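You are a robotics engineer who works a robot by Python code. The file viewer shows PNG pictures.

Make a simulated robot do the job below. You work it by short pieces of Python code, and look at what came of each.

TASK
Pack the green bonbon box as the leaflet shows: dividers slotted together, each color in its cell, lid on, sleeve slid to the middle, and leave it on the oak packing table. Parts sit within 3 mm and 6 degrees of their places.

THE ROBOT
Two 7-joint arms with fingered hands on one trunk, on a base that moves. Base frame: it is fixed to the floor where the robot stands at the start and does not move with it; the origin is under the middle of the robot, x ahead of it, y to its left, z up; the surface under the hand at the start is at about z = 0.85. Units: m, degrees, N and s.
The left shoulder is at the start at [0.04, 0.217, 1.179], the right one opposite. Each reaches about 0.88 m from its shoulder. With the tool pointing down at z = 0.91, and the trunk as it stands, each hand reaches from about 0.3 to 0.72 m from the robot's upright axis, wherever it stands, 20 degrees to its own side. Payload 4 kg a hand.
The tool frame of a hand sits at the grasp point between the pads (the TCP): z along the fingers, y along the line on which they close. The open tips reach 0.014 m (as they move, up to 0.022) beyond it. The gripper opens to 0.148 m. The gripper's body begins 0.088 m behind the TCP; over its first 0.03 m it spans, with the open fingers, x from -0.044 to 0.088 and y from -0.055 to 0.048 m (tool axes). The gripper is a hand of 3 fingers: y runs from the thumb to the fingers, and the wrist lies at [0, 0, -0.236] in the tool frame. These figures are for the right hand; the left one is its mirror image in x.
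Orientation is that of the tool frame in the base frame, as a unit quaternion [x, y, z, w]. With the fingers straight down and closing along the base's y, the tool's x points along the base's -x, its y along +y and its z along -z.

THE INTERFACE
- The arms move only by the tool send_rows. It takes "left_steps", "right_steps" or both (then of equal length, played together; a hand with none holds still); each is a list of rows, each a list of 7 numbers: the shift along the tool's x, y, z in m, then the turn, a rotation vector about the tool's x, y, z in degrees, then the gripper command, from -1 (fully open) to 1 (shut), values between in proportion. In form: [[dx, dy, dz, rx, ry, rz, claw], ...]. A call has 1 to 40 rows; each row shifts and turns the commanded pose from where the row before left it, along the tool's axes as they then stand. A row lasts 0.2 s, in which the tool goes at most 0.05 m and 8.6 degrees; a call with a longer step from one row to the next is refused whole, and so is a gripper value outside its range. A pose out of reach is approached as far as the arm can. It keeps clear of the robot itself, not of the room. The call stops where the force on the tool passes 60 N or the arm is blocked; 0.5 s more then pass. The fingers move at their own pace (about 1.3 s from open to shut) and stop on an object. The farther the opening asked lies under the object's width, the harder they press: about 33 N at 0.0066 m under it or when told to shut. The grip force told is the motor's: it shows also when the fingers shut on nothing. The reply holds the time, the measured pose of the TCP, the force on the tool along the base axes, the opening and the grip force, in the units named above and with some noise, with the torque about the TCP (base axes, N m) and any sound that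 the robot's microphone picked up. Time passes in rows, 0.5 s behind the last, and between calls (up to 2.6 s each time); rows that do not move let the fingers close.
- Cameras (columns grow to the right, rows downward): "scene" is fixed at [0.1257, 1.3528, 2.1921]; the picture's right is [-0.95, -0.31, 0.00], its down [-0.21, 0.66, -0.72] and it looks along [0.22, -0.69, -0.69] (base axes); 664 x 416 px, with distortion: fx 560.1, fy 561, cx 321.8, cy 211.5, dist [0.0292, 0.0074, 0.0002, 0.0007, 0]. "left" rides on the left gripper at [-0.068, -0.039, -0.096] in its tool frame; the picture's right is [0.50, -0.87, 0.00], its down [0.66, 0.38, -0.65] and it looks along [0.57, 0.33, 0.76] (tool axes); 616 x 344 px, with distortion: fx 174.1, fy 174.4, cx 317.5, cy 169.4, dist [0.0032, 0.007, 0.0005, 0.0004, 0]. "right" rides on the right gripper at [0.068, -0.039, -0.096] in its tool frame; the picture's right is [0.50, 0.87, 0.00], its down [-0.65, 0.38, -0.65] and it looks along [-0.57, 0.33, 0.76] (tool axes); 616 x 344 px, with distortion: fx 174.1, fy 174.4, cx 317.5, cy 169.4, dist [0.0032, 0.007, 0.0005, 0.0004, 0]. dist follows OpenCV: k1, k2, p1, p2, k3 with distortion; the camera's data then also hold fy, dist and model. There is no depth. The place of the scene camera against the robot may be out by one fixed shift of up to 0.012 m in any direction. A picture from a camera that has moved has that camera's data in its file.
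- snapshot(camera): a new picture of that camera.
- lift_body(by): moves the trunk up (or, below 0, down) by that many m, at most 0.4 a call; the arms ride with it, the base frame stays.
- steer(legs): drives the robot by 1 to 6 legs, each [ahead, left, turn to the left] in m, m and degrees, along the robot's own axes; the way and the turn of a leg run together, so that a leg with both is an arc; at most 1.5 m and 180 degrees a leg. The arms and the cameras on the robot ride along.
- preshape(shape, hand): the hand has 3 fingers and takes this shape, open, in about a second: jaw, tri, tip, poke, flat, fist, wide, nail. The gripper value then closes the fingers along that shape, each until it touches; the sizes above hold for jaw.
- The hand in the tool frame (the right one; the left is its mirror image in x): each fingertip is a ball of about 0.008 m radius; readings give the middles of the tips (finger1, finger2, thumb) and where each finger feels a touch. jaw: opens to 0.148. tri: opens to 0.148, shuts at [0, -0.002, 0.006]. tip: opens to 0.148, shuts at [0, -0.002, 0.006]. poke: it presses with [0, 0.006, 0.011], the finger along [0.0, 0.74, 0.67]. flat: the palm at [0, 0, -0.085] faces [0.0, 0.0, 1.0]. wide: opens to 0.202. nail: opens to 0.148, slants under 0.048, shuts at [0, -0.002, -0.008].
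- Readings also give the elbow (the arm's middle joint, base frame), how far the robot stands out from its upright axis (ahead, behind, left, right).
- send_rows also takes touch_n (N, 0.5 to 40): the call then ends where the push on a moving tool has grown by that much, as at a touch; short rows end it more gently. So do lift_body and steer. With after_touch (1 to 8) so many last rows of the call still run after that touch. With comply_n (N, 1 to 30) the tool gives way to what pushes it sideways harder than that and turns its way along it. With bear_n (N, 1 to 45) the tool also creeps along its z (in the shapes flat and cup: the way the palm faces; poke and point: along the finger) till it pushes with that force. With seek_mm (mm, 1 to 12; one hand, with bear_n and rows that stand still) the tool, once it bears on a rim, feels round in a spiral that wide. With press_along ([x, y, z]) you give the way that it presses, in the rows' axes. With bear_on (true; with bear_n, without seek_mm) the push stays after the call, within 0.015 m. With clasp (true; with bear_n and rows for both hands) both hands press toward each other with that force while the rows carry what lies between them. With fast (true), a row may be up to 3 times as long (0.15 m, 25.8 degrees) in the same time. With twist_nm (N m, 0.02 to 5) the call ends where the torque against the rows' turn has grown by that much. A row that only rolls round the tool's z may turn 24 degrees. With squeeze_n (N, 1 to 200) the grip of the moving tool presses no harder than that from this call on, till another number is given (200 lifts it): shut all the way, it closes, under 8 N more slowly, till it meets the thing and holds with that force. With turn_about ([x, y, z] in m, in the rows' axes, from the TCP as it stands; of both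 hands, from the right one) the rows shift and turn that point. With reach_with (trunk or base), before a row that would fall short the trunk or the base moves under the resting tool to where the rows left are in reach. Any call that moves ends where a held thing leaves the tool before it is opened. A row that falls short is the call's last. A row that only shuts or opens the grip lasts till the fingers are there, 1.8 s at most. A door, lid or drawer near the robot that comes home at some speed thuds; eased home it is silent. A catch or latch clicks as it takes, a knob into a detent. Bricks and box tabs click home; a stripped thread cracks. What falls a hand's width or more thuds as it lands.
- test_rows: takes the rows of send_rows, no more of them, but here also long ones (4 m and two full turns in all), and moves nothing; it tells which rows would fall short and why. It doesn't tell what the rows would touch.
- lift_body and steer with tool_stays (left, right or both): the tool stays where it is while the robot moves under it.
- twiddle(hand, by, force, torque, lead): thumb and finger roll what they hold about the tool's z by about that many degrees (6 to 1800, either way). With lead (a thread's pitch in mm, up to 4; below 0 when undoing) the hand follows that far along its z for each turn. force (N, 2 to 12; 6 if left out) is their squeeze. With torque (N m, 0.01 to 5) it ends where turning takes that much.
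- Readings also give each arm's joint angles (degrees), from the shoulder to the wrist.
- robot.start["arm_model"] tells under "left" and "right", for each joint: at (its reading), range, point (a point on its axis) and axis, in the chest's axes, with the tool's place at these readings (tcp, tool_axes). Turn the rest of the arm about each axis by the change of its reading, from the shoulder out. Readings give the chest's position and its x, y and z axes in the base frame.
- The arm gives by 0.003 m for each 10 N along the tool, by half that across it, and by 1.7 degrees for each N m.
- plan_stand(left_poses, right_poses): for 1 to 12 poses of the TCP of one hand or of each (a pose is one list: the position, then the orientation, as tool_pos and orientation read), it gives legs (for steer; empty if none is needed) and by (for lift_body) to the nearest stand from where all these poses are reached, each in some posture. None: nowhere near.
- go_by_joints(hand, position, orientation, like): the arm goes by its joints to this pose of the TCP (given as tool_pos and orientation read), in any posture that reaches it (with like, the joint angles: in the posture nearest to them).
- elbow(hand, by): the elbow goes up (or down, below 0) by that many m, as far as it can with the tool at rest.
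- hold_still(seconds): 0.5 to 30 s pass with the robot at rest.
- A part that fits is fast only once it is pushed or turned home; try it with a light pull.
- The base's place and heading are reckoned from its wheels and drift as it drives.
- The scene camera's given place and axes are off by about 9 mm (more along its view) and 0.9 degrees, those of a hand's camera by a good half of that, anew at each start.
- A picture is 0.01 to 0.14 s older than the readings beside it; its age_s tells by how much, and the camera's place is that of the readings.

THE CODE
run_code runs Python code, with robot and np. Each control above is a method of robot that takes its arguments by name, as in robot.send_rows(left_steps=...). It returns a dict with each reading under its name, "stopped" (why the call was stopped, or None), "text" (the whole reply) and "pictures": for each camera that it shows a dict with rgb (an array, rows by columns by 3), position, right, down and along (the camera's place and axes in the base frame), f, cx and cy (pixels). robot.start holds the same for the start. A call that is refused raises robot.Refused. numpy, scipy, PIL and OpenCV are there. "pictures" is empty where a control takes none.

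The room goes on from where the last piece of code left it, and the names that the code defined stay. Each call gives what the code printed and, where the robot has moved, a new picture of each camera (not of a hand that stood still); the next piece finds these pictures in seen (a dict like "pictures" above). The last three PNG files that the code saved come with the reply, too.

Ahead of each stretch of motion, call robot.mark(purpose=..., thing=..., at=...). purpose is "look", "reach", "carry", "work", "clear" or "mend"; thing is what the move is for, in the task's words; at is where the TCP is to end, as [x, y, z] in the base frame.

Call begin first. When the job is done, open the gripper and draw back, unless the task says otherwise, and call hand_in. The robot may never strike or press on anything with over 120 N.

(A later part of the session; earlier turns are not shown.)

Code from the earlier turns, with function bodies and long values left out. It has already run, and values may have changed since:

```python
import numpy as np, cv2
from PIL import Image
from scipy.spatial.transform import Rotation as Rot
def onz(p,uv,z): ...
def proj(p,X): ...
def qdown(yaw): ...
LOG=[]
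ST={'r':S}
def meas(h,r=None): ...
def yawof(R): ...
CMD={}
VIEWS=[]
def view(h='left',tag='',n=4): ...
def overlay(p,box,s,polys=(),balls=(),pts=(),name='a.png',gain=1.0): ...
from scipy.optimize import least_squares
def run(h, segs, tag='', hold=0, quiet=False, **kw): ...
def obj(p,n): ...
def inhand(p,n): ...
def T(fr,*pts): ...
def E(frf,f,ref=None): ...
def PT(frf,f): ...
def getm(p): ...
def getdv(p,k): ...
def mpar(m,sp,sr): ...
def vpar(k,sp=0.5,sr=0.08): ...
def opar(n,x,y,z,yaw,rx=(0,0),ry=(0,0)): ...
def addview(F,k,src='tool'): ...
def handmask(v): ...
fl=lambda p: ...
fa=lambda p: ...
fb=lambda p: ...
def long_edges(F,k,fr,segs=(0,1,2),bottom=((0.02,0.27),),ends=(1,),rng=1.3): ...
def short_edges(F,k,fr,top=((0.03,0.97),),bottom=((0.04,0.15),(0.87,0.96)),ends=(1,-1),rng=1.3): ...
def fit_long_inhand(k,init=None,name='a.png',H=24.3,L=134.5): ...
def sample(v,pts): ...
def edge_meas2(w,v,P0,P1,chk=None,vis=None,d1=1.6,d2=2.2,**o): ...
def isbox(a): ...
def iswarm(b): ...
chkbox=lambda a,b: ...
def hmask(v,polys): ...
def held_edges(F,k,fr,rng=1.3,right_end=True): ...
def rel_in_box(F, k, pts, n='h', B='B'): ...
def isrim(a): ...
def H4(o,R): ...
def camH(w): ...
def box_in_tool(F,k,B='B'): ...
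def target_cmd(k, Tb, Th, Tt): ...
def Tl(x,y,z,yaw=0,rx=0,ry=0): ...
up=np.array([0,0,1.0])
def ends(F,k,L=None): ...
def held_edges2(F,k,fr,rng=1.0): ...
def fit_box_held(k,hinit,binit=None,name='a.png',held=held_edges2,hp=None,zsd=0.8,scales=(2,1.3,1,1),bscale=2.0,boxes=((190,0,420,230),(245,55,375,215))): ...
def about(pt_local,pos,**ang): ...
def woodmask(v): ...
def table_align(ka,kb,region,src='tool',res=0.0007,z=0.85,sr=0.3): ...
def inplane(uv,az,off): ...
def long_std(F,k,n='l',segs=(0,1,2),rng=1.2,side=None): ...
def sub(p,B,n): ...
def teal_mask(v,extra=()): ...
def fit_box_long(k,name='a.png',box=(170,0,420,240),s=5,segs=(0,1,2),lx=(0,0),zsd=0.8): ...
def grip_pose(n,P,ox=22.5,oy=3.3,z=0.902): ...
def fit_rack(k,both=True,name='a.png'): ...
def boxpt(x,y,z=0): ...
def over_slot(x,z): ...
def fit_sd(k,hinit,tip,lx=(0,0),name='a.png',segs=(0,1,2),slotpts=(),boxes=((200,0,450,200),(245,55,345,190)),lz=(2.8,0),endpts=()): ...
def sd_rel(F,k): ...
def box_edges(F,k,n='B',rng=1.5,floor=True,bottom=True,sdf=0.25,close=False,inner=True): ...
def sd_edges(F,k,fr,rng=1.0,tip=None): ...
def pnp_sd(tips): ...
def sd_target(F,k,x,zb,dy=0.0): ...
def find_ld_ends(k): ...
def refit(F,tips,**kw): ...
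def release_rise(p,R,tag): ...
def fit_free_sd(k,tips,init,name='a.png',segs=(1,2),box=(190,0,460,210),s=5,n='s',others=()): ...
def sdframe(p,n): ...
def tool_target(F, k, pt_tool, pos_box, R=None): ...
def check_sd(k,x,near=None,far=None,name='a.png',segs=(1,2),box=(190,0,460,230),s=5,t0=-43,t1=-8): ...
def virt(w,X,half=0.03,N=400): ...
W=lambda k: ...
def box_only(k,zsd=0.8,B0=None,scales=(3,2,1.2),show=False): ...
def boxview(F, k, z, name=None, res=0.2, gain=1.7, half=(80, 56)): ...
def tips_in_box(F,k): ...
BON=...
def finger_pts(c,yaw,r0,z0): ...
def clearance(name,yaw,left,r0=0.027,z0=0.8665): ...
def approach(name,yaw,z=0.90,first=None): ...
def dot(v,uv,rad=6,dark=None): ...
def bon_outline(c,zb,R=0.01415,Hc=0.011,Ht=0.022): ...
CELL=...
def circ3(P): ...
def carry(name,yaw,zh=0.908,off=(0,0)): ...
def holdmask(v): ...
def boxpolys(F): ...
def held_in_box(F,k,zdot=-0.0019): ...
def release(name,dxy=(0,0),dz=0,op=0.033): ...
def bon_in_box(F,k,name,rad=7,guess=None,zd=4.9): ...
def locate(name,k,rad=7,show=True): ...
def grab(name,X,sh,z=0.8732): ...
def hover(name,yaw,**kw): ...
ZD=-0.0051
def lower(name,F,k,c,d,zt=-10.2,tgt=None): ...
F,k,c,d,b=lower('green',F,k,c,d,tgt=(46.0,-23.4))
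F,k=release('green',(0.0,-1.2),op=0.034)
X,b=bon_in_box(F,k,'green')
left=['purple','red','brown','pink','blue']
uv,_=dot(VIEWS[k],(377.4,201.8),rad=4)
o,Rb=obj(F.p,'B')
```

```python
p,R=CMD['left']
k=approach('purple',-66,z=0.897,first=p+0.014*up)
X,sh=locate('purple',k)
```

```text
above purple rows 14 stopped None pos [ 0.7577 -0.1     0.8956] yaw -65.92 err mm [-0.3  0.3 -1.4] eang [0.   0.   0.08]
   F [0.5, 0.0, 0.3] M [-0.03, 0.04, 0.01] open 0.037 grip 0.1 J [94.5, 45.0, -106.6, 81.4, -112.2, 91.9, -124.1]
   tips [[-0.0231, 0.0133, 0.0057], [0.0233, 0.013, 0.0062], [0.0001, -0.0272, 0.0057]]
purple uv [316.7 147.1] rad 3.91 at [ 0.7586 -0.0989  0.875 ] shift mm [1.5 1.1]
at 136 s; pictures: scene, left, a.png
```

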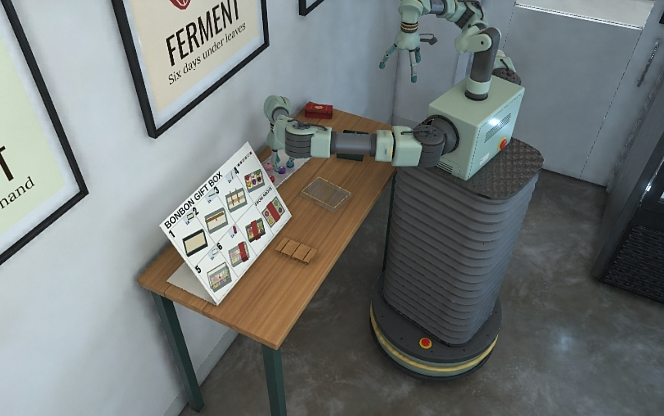

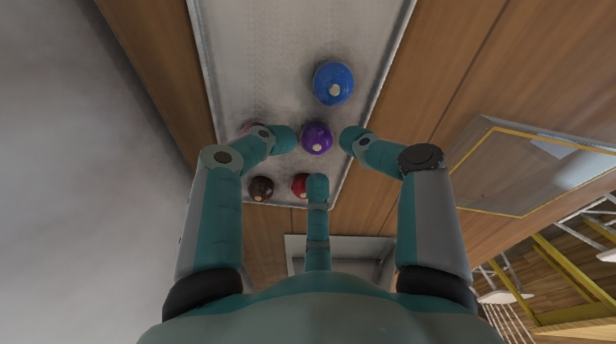

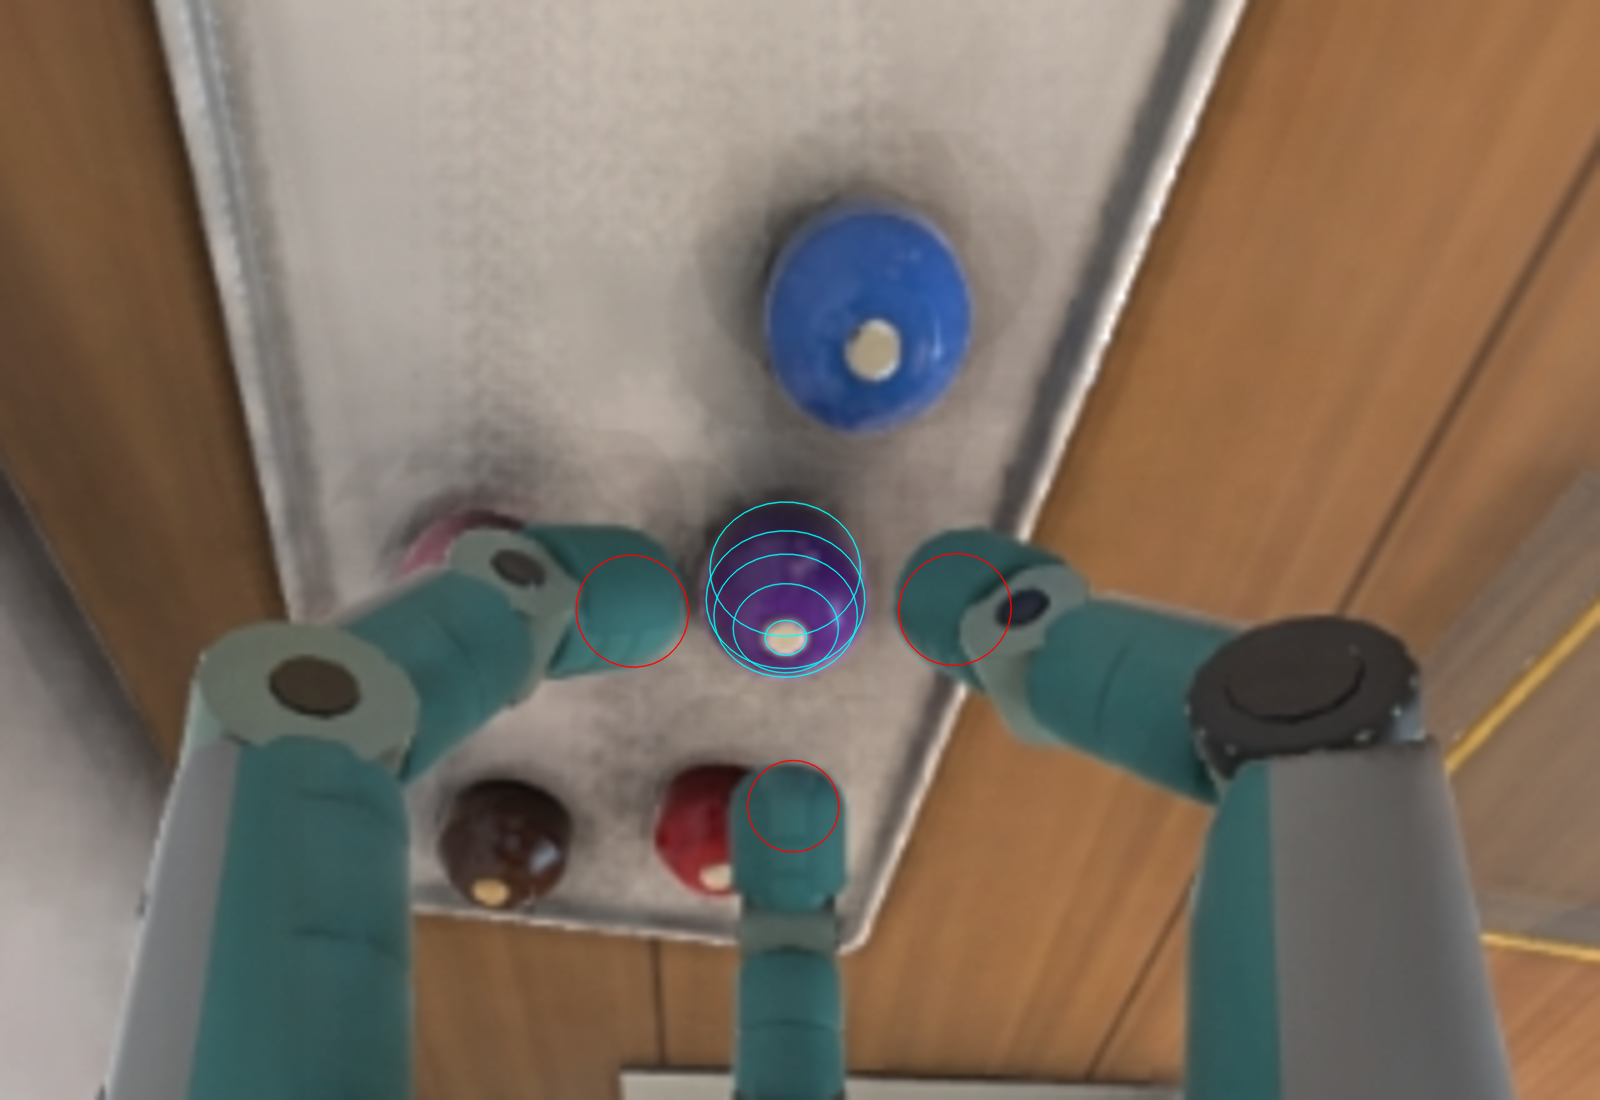

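```python
ok=grab('purple',X,sh,z=0.8707)
v=VIEWS[-1]; uv,rad=dot(v,(318,164.5),rad=8); print('dot',uv,rad)
ZD=-(0.875-meas('left')[0][2]); print(ZD)
if ok and uv[1]>163.4:
    F,k,c,d=hover('purple',-38.6,zh=0.907)
    c,d=held_in_box(F,k,ZD)
    if not ST['r']['stopped'] and abs(F.p['Bx']-552)<2.5 and abs(F.p['By']+320.5)<2.5:
        F,k,c,d,b=lower('purple',F,k,c,d,tgt=(0.2,23.2))
```

```text
aim [ 0.7593 -0.0991  0.8707]
grab purple rows 6 stopped None pos [ 0.7572 -0.1005  0.8689] yaw -65.92 err mm [-2.1 -1.4 -1.8] eang [0.   0.   0.08]
   F [0.5, -0.2, 0.6] M [-0.01, 0.0, 0.0] open 0.0246 grip 3.7 J [91.5, 44.6, -106.5, 80.6, -112.6, 89.1, -123.0]
   tips [[-0.018, 0.0097, 0.0065], [0.0176, 0.0097, 0.0058], [-0.0001, -0.0193, 0.0058]]
   extra left_mean force [0.24, -0.1, 1.18]
   extra left_touch [[-0.0119, 0.0067, 0.0073], [0.013, 0.0075, 0.0057], [0.0018, -0.015, 0.0071]]
   extra right_mean force [0.02, 0.17, 0.22]
ok True
dot [317.75358851 166.03567168] 4.162107280885067
-0.006099999999999994
carry purple rows 14 stopped None pos [ 0.5268 -0.3228  0.9085] yaw -38.79 err mm [-0.9  0.5  1.5] eang [-0.14  0.29 -0.19]
   F [-0.8, -0.2, -1.4] M [-0.01, 0.01, 0.01] open 0.0248 grip 3.8 J [89.6, 18.1, -96.1, 106.0, -123.3, 101.0, -48.3]
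   tips [[-0.018, 0.0097, 0.0065], [0.0176, 0.0097, 0.0058], [-0.0001, -0.0193, 0.0058]]
   extra left_touch [[-0.0117, 0.008, 0.0058], [0.0135, 0.0072, 0.0057], [0.0014, -0.014, 0.007]]
cost 3.2 Bx=553.11(0.43)  By=-319.52(0.26)  Bz=881.24(0.20)  Byaw=96.25(0.13)
[[  6.1   7.  -20.8]
 [-19.1  32.2 -21.7]
 [ 13.9  40.2 -21.7]]
circumcentre tool [-0.2  0.7] dot tool [ 2.4  2.3 -1.9] uv [316.86 166.07] rad 4.27 | box: cc [ -0.1  26.  -21.4] dot [ -3.1  26.6 -29.3]
circumcentre tool [-0.2  0.7] dot tool [-0.6  0.6 -6.1] uv [316.86 166.07] rad 4.27 | box: cc [ -0.1  26.  -21.4] dot [  0.2  25.7 -33.5]
shift mm [  2.4   0.4 -10.6]
lower purple rows 4 stopped None pos [ 0.5288 -0.3235  0.8961] yaw -38.79 err mm [-1.2 -0.6 -0.3] eang [-0.14  0.29 -0.19]
   F [-0.8, 0.2, 0.1] M [-0.01, -0.01, -0.02] open 0.0248 grip 4.0 J [88.6, 18.0, -96.8, 105.1, -123.9, 100.1, -48.5]
   tips [[-0.018, 0.0097, 0.0065], [0.0176, 0.0097, 0.0058], [-0.0001, -0.0193, 0.0058]]
   extra left_touch [[-0.0121, 0.0076, 0.006], [0.0129, 0.0076, 0.0048], [0.0011, -0.0142, 0.0059]]
cost 4.4 Bx=551.95(0.38)  By=-319.46(0.21)  Bz=879.16(0.19)  Byaw=96.32(0.11)
[[  7.2   4.  -10.5]
 [-18.1  29.1 -11.4]
 [ 14.9  37.1 -11.4]]
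circumcentre tool [-0.2  0.7] dot tool [-0.4  0.6 -6.1] uv [316.97 166.24] rad 4.17 | box: cc [  0.9  22.9 -11.1] dot [  1.2  22.7 -23.2]
held at [  1.1  22.8 -11.1] to go [-0.9  0.4]
at 142 s; pictures: scene, left, a.png
```

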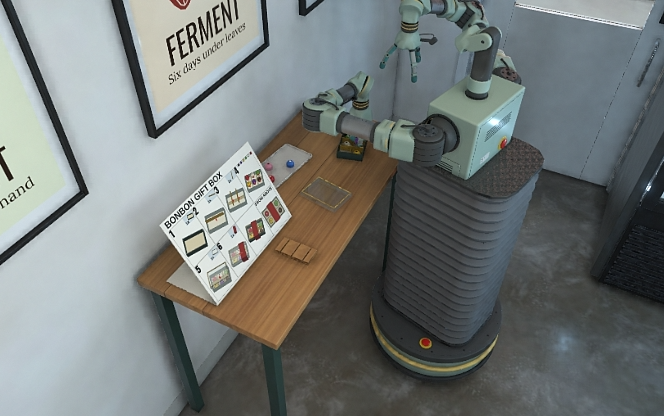

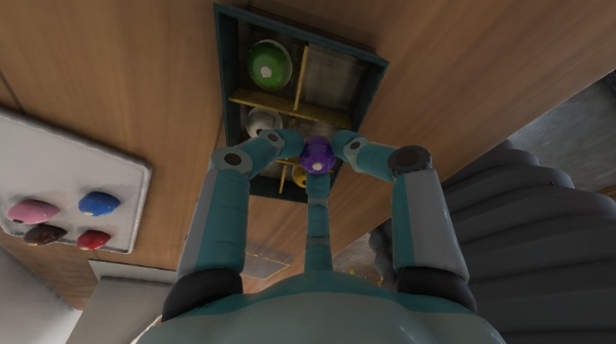

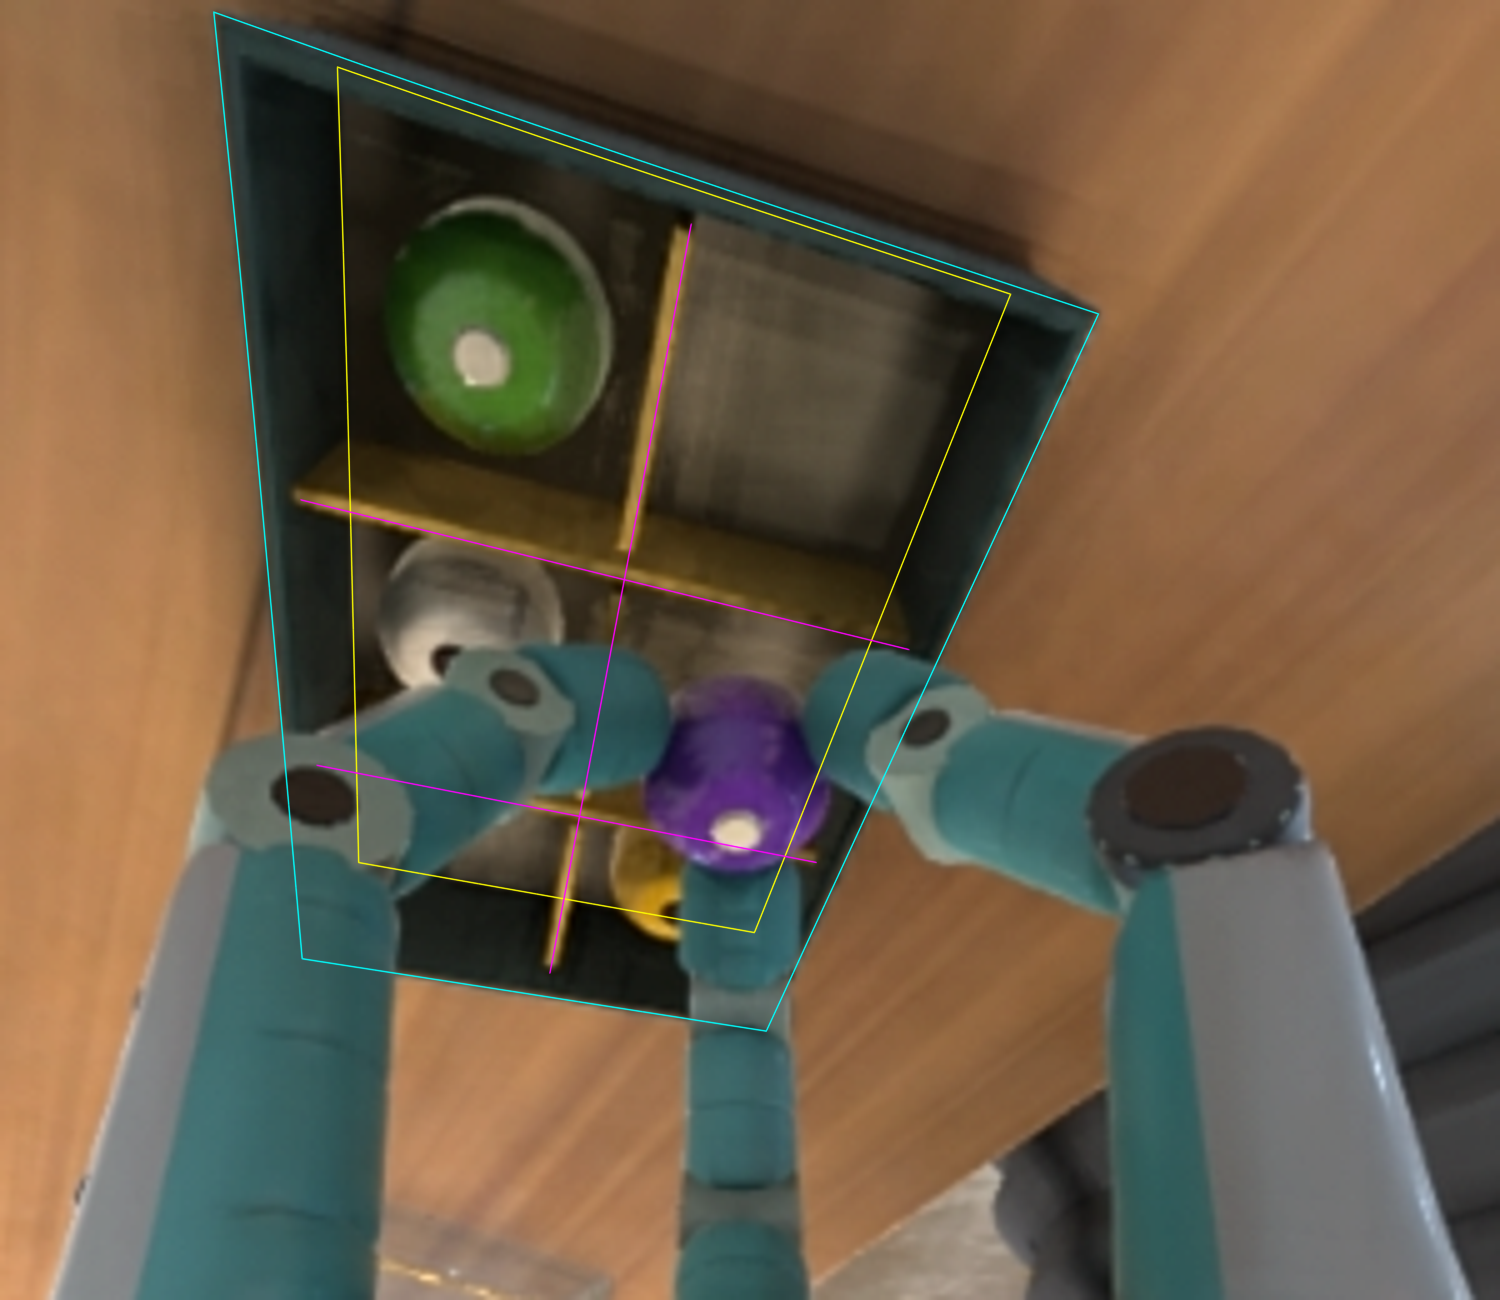

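```python
F,k=release('purple',(-0.5,0.3),dz=0.6,op=0.034)
X,b=bon_in_box(F,k,'purple'); _=bon_in_box(F,k,'green',rad=9)
im=overlay(F.views[k][1](F.p),(210,20,410,220),7,polys=bon_outline(X,X[2]-0.022,R=0.0148)[:2]+boxpolys(F),name='a.png',gain=1.7)
```

```text
release purple rows 4 stopped None pos [ 0.5288 -0.3238  0.8969] yaw -38.79 err mm [-0.9 -1.3  1.1] eang [-0.14  0.29 -0.19]
   F [0.0, 0.9, -0.2] M [-0.02, 0.01, 0.02] open 0.0324 grip 0.1 J [88.5, 18.0, -96.8, 105.2, -124.0, 100.0, -48.4]
   tips [[-0.0216, 0.0112, 0.0062], [0.022, 0.0121, 0.0064], [0.0006, -0.0254, 0.0064]]
   extra left_mean force [-0.28, -0.07, -0.13]
   extra right_mean force [-0.1, 0.01, 0.11]
cost 3.5 Bx=552.45(0.36)  By=-319.90(0.19)  Bz=880.65(0.17)  Byaw=96.35(0.11)
[[  8.5   0.8 -10. ]
 [-23.   30.9 -10. ]
 [ 18.6  42.4 -10.1]]
purple uv [316.7 145.8] rad 3.76 box [ 0.7 23.4] off [ 0.7 -0.2]
green uv [264.7  71.4] rad 5.39 box [ 46.2 -22.7] off [0.  0.9]
at 144 s; pictures: scene, left, a.png
```

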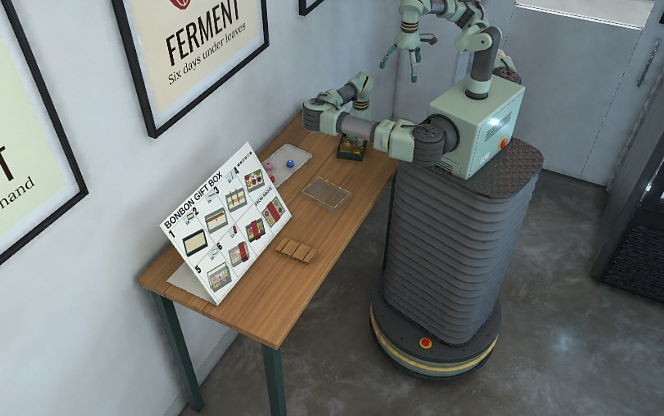

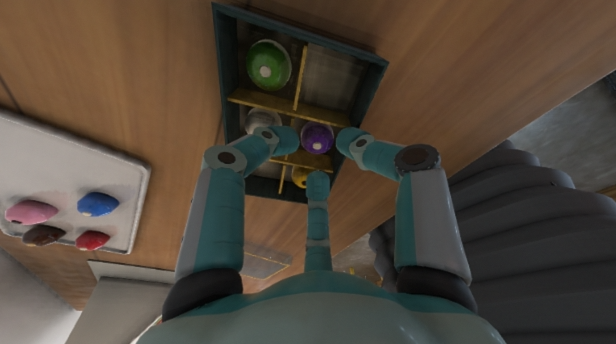

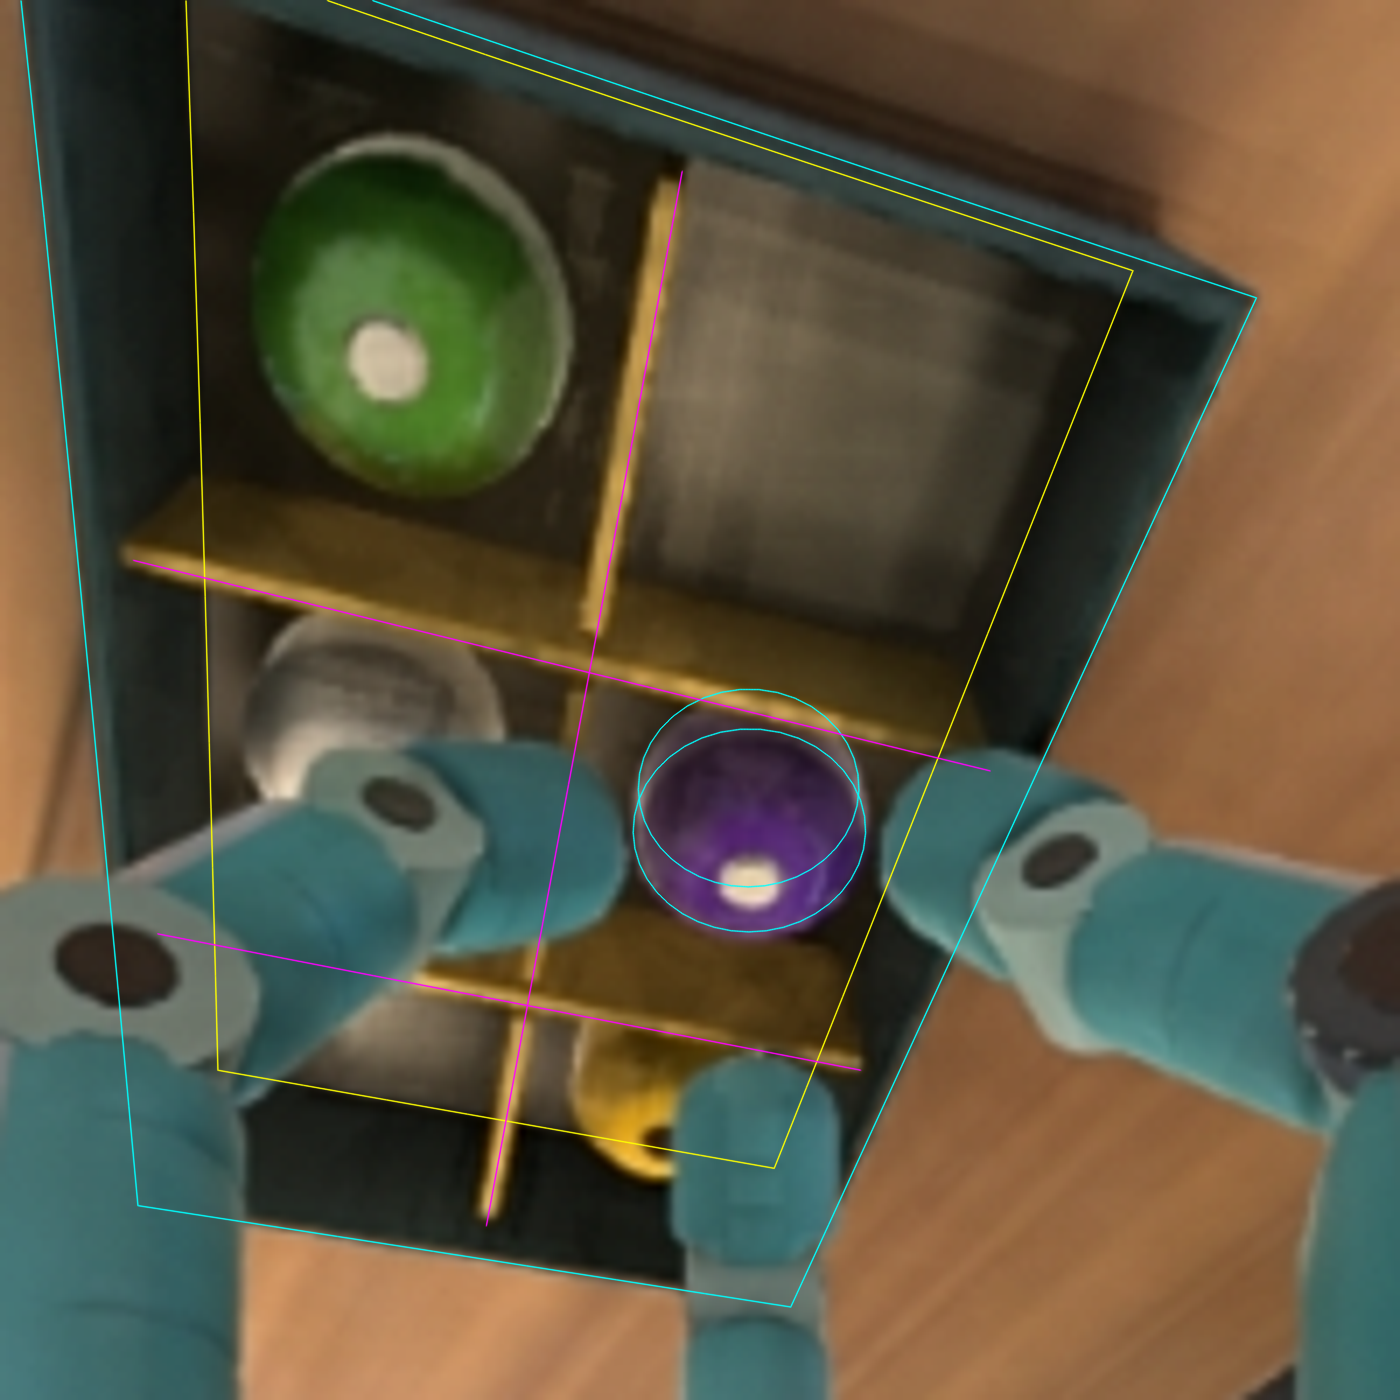

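```python
AM=robot.start['arm_model']['left']
print(AM)
for tag,r in LOG[-6:]:
    print(tag,r['left_tool_pos'],r['left_elbow'],r['left_joint angles'],r['chest position'])
```

```text
{'at': [105.18, 40.29, -83.52, 115.59, -115.44, 123.46, -55.49], 'range': [[-66.0, 170.0], [-23.0, 147.0], [-147.0, 147.0], [2.0, 144.0], [-164.0, 164.0], [-164.0, 164.0], [-172.0, 172.0]], 'point': [[0.0348, 0.1465, 0.001], [0.0348, 0.2166, 0.001], [0.1154, 0.2875, 0.0232], [0.3211, 0.4301, 0.0835], [0.3677, 0.3522, 0.1073], [0.4081, 0.1703, 0.1384], [0.4085, 0.1703, 0.0834]], 'axis': [[0.0, -1.0, 0.0001], [-0.2661, 0.0001, 0.9639], [-0.7352, -0.6467, -0.2029], [0.3347, -0.0861, -0.9384], [-0.2139, 0.9629, -0.1647], [0.4861, 0.7137, 0.5043], [-0.008, -0.0004, 1.0]], 'slides': [False, False, False, False, False, False, False], 'tcp': [0.41, 0.1704, -0.0973], 'tool_axes': [[-1.0, -0.0006, -0.008], [-0.0006, 1.0, 0.0004], [0.008, 0.0004, -1.0]]}
release green [0.5801, -0.3617, 0.8961] [0.5889, -0.0831, 1.1823] [89.9, 13.0, -100.0, 88.6, -118.9, 95.4, -88.1] [0.118, -0.1714, 1.1889]
above purple [0.7577, -0.1, 0.8956] [0.5918, 0.1191, 1.1914] [94.5, 45.0, -106.6, 81.4, -112.2, 91.9, -124.1] [0.1171, -0.1707, 1.1791]
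grab purple [0.7572, -0.1005, 0.8689] [0.5893, 0.1163, 1.1775] [91.5, 44.6, -106.5, 80.6, -112.6, 89.1, -123.0] [0.1171, -0.1708, 1.1791]
carry purple [0.5268, -0.3228, 0.9085] [0.5973, -0.053, 1.1738] [89.6, 18.1, -96.1, 106.0, -123.3, 101.0, -48.3] [0.1186, -0.1721, 1.1822]
lower purple [0.5288, -0.3235, 0.8961] [0.5968, -0.0545, 1.1693] [88.6, 18.0, -96.8, 105.1, -123.9, 100.1, -48.5] [0.1185, -0.1722, 1.1822]
release purple [0.5288, -0.3238, 0.8969] [0.5968, -0.0545, 1.1693] [88.5, 18.0, -96.8, 105.2, -124.0, 100.0, -48.4] [0.1185, -0.1722, 1.1823]
at 144 s; pictures: none, as the robot has not moved
```

```python
def fk(h,J,r=None):
    A=robot.start['arm_model'][h]; r=r or ST['r']; pts=np.array(A['point']+[A['tcp']],float); ax=np.array(A['axis'],float); Rt=Rot.identity()
    for i in range(7):
        Ri=Rot.from_rotvec(ax[i]/np.linalg.norm(ax[i])*np.radians(J[i]-A['at'][i])); pts[i+1:]=pts[i]+Ri.apply(pts[i+1:]-pts[i]); 
        if i<6: ax[i+1:]=Ri.apply(ax[i+1:])
        Rt=Ri*Rt
    C=np.array(r['chest axes']).T; c=np.array(r['chest position'])
    return c+pts@C.T, ax@C.T, Rot.from_matrix(C@Rt.as_matrix()@np.array(A['tool_axes']).T)
def ik(h,p,R,J0,r=None,w3=0.3):
    def f(J):
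        P_,_,Rr=fk(h,J,r); return np.r_[(P_[-1]-p)*1000,np.degrees((Rr*R.inv()).as_rotvec())*3,(J[2]-J0[2])*w3]
    s=least_squares(f,np.array(J0,float)); return s.x,np.abs(s.fun[:6]).max()
rr=[r for t,r in LOG if t=='grab purple'][-1]
P_,ax,Rr=fk('left',rr['left_joint angles'],rr); print(P_.round(3),yawof(Rr))
corner=np.array([0.80,0.07,1.11]); foot=np.array([0.65,0.09,0.85])
def segd(a,b,c,d):
    A_=np.linspace(a,b,40);B_=np.linspace(c,d,40); return np.linalg.norm(A_[:,None]-B_[None],axis=2).min()
U=np.array([np.cos(np.radians(-9.2)),np.sin(np.radians(-9.2)),0])
for name,yaw in [('purple',-66),('red',-70),('brown',-16),('brown',-20)]:
    for z in (0.8705,0.922):
        p=np.r_[BON[name],z]; J,e=ik('left',p,qdown(yaw),rr['left_joint angles'],rr); P_,ax,_=fk('left',J,rr)
        camp=p+qdown(yaw).apply([-0.071,-0.039,-0.103])
        print(name,z,J.round(0),'%.1f'%e,'dist to leaflet edge',[round(segd(P_[i],P_[i+1],corner,foot),3) for i in range(3,7)],'cam u',(camp@U).round(3),'pts',P_[3:7].round(3).tolist())
im=Image.fromarray(seen['scene']['rgb']).crop((200,70,420,230)).resize((1320,960),Image.BICUBIC); im.save('a.png')
```

```text
[[ 0.208 -0.051  1.18 ]
 [ 0.236  0.013  1.18 ]
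 [ 0.339  0.052  1.182]
 [ 0.588  0.116  1.178]
 [ 0.658  0.057  1.157]
 [ 0.752 -0.099  1.108]
 [ 0.752 -0.099  1.053]
 [ 0.752 -0.1    0.872]] -65.95008994576372
purple 0.8705 [  91.   44. -106.   78. -112.   89. -124.] 0.0 dist to leaflet edge [np.float64(0.144), np.float64(0.127), np.float64(0.174), np.float64(0.175)] cam u 0.771 pts [[0.59, 0.111, 1.177], [0.661, 0.054, 1.156], [0.758, -0.1, 1.106], [0.758, -0.1, 1.051]]
purple 0.922 [  97.   44. -106.   80. -112.   95. -127.] 0.0 dist to leaflet edge [np.float64(0.163), np.float64(0.144), np.float64(0.175), np.float64(0.174)] cam u 0.771 pts [[0.587, 0.116, 1.205], [0.659, 0.057, 1.192], [0.758, -0.1, 1.158], [0.758, -0.1, 1.103]]
red 0.8705 [  91.   49. -106.   75. -111.   89. -137.] 0.0 dist to leaflet edge [np.float64(0.147), np.float64(0.089), np.float64(0.113), np.float64(0.116)] cam u 0.775 pts [[0.579, 0.142, 1.176], [0.659, 0.097, 1.155], [0.778, -0.041, 1.106], [0.778, -0.041, 1.051]]
red 0.922 [  97.   50. -106.   76. -112.   96. -140.] 0.0 dist to leaflet edge [np.float64(0.167), np.float64(0.107), np.float64(0.113), np.float64(0.113)] cam u 0.775 pts [[0.577, 0.147, 1.202], [0.657, 0.1, 1.19], [0.778, -0.041, 1.158], [0.778, -0.041, 1.103]]
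brown 0.8705 [  90.   41. -106.   55. -107.   91.  -96.] 0.0 dist to leaflet edge [np.float64(0.124), np.float64(0.074), np.float64(0.114), np.float64(0.125)] cam u 0.89 pts [[0.593, 0.097, 1.169], [0.681, 0.069, 1.152], [0.828, -0.04, 1.106], [0.828, -0.04, 1.051]]
brown 0.922 [  95.   42. -106.   57. -109.   97.  -98.] 0.0 dist to leaflet edge [np.float64(0.143), np.float64(0.093), np.float64(0.114), np.float64(0.114)] cam u 0.89 pts [[0.591, 0.103, 1.196], [0.68, 0.073, 1.187], [0.828, -0.04, 1.158], [0.828, -0.04, 1.103]]
brown 0.8705 [  90.   41. -106.   55. -107.   91. -100.] 0.0 dist to leaflet edge [np.float64(0.124), np.float64(0.074), np.float64(0.114), np.float64(0.125)] cam u 0.887 pts [[0.593, 0.097, 1.169], [0.681, 0.069, 1.152], [0.828, -0.04, 1.106], [0.828, -0.04, 1.051]]
brown 0.922 [  95.   42. -106.   57. -109.   97. -102.] 0.0 dist to leaflet edge [np.float64(0.143), np.float64(0.093), np.float64(0.114), np.float64(0.114)] cam u 0.887 pts [[0.591, 0.103, 1.196], [0.68, 0.073, 1.187], [0.828, -0.04, 1.158], [0.828, -0.04, 1.103]]
at 144 s; pictures: a.png
```

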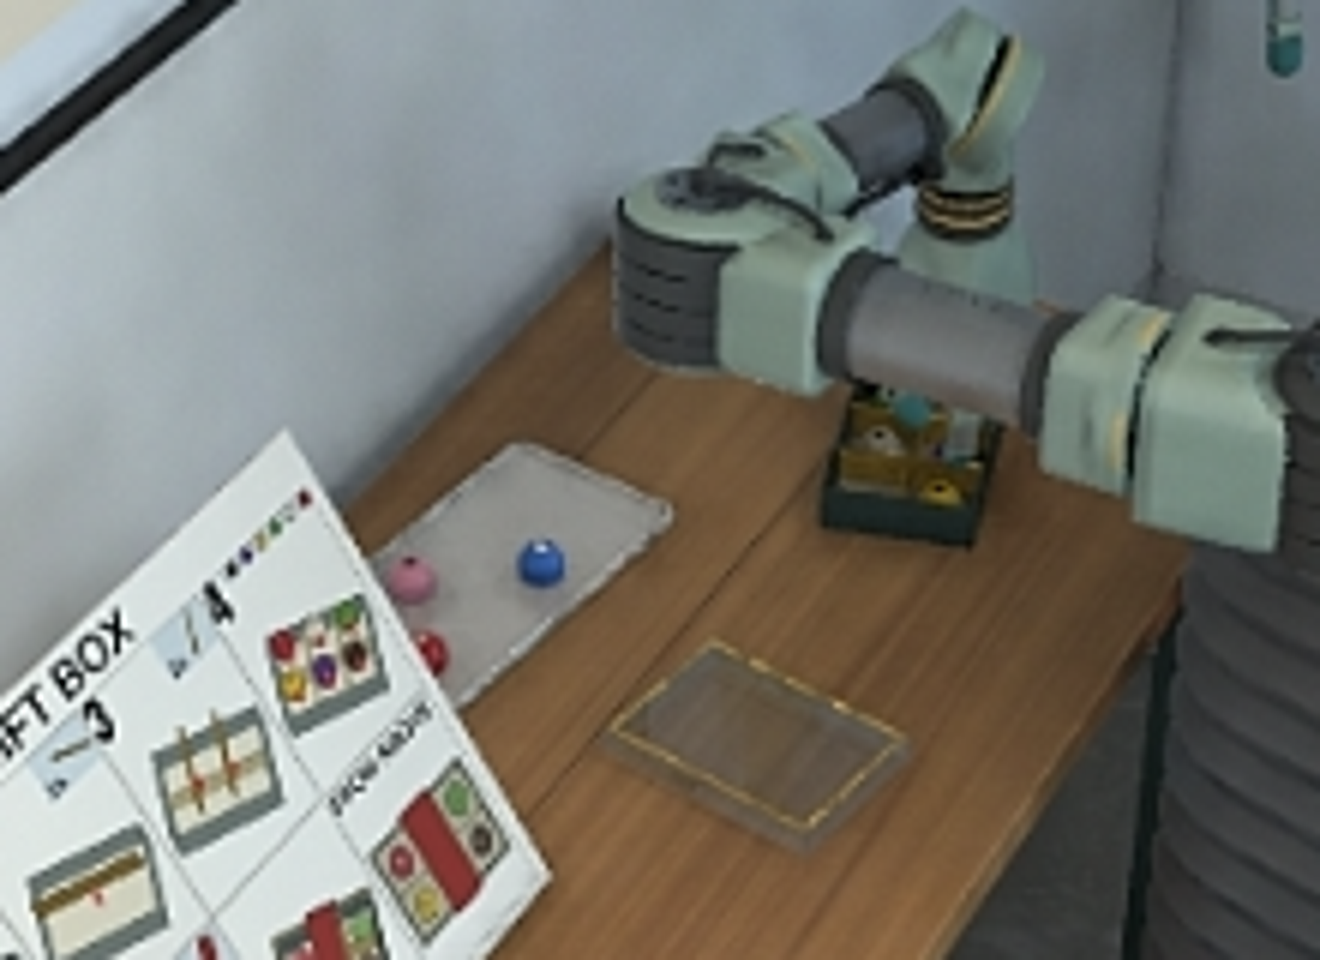

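```python
idx={v['tag']:i for i,v in enumerate(VIEWS)}; print({t:i for t,i in idx.items() if i>32})
Vv=np.array([-U[1],U[0],0])
def wallpatch(k,u,vs,zs):
    Vg,Zg=np.meshgrid(vs,zs); G=u*U+Vg.ravel()[:,None]*Vv+Zg.ravel()[:,None]*up
    uv=proj(W(k),G).reshape(*Vg.shape,2).astype(np.float32); L=np.log(VIEWS[k]['rgb'].astype(np.float32).mean(2)+5)
    ok=(uv[...,0]>3)&(uv[...,0]<170)&(uv[...,1]>3)&(uv[...,1]<335)&~((uv[...,0]>125)&(uv[...,1]>270))
    return cv2.remap(L,uv[...,0],uv[...,1],cv2.INTER_LINEAR),ok
vs=np.arange(-0.1,0.45,0.002); zs=np.arange(0.88,1.1,0.002)
ks=[idx['above white'],idx['above yellow'],idx['above green'],idx['above purple'],idx['hold green']]
for a,b in [(ks[1],ks[2]),(ks[2],ks[3]),(ks[1],ks[3]),(ks[0],ks[2])]:
    out=[]
    for u in np.arange(0.90,0.985,0.005):
        A,ma=wallpatch(a,u,vs,zs); B,mb=wallpatch(b,u,vs,zs); m=(ma&mb); mf=m.astype(np.float32)
        g=lambda J,s:cv2.GaussianBlur(J*mf,(0,0),s)/(cv2.GaussianBlur(mf,(0,0),s)+1e-4)
        hp=lambda I:(g(I,1.2)-g(I,5))[cv2.erode(mf,np.ones((9,9)))>0]
        out.append((round(float(u),3),round(float(np.corrcoef(hp(A),hp(B))[0,1]),2)))
    print(a,b,m.sum(),out)
Image.fromarray(seen['scene']['rgb']).crop((370,0,470,90)).resize((1000,900),Image.BICUBIC).save('a.png')
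```

```text
{'above white': 33, 'around white': 34, 'hold white': 35, 'over cell white': 36, 'in mouth white': 37, 'released white': 38, 'above yellow': 39, 'hold yellow': 40, 'over cell yellow': 41, 'over yellow': 43, 'touch yellow': 44, 'slid yellow': 45, 'above green': 46, 'hold green': 47, 'over cell green': 48, 'in mouth green': 49, 'released green': 50, 'above purple': 51, 'hold purple': 52, 'over cell purple': 53, 'in mouth purple': 54, 'released purple': 55}
39 46 2444 [(0.9, 0.47), (0.905, 0.33), (0.91, 0.13), (0.915, 0.03), (0.92, -0.08), (0.925, -0.16), (0.93, -0.26), (0.935, -0.34), (0.94, -0.38), (0.945, -0.41), (0.95, -0.42), (0.955, -0.44), (0.96, -0.43), (0.965, -0.42), (0.97, -0.42), (0.975, -0.42), (0.98, -0.39)]
numpy/lib/_function_base_impl.py:571: RuntimeWarning: Mean of empty slice.
  avg = a.mean(axis, **keepdims_kw)
numpy/_core/_methods.py:136: RuntimeWarning: invalid value encountered in divide
  ret = um.true_divide(
numpy/lib/_function_base_impl.py:3057: RuntimeWarning: Degrees of freedom <= 0 for slice
  c = cov(x, y, rowvar, dtype=dtype)
numpy/lib/_function_base_impl.py:2914: RuntimeWarning: divide by zero encountered in divide
  c *= np.true_divide(1, fact)
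numpy/lib/_function_base_impl.py:2914: RuntimeWarning: invalid value encountered in multiply
  c *= np.true_divide(1, fact)
46 51 266 [(0.9, nan), (0.905, nan), (0.91, nan), (0.915, nan), (0.92, nan), (0.925, nan), (0.93, nan), (0.935, nan), (0.94, nan), (0.945, nan), (0.95, nan), (0.955, nan), (0.96, nan), (0.965, nan), (0.97, nan), (0.975, nan), (0.98, nan)]
39 51 1129 [(0.9, nan), (0.905, nan), (0.91, nan), (0.915, nan), (0.92, nan), (0.925, nan), (0.93, nan), (0.935, 0.43), (0.94, 0.4), (0.945, 0.67), (0.95, 0.77), (0.955, 0.72), (0.96, 0.63), (0.965, 0.59), (0.97, 0.55), (0.975, 0.46), (0.98, 0.38)]
33 46 0 [(0.9, nan), (0.905, nan), (0.91, nan), (0.915, nan), (0.92, nan), (0.925, nan), (0.93, nan), (0.935, nan), (0.94, nan), (0.945, nan), (0.95, nan), (0.955, nan), (0.96, nan), (0.965, nan), (0.97, nan), (0.975, nan), (0.98, nan)]
at 144 s; pictures: a.png
```

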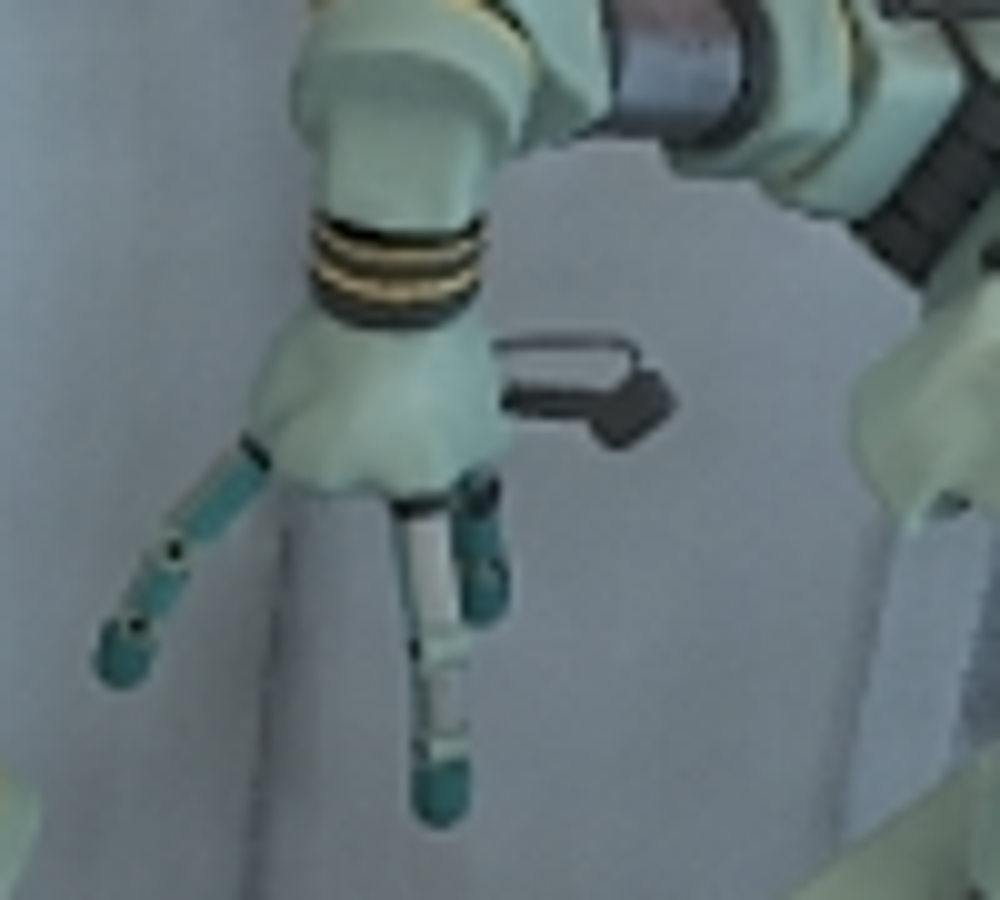

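```python
p,R=CMD['left']
k=approach('red',-70,z=0.897,first=p+0.014*up)
X,sh=locate('red',k)
```

```text
above red rows 15 stopped None pos [ 0.777  -0.0433  0.8971] yaw -70.05 err mm [-1.3 -2.   0.1] eang [-0.28  0.2  -0.05]
   F [-1.1, 0.1, -0.7] M [0.03, -0.01, 0.02] open 0.0365 grip 0.0 J [94.6, 50.0, -107.3, 77.8, -111.2, 91.8, -137.0]
   tips [[-0.0235, 0.0132, 0.0066], [0.0227, 0.0124, 0.0063], [0.0001, -0.0271, 0.006]]
red uv [316.4 146.6] rad 3.92 at [ 0.7783 -0.042   0.875 ] shift mm [1.8 1.3]
at 148 s; pictures: scene, left, a.png
```

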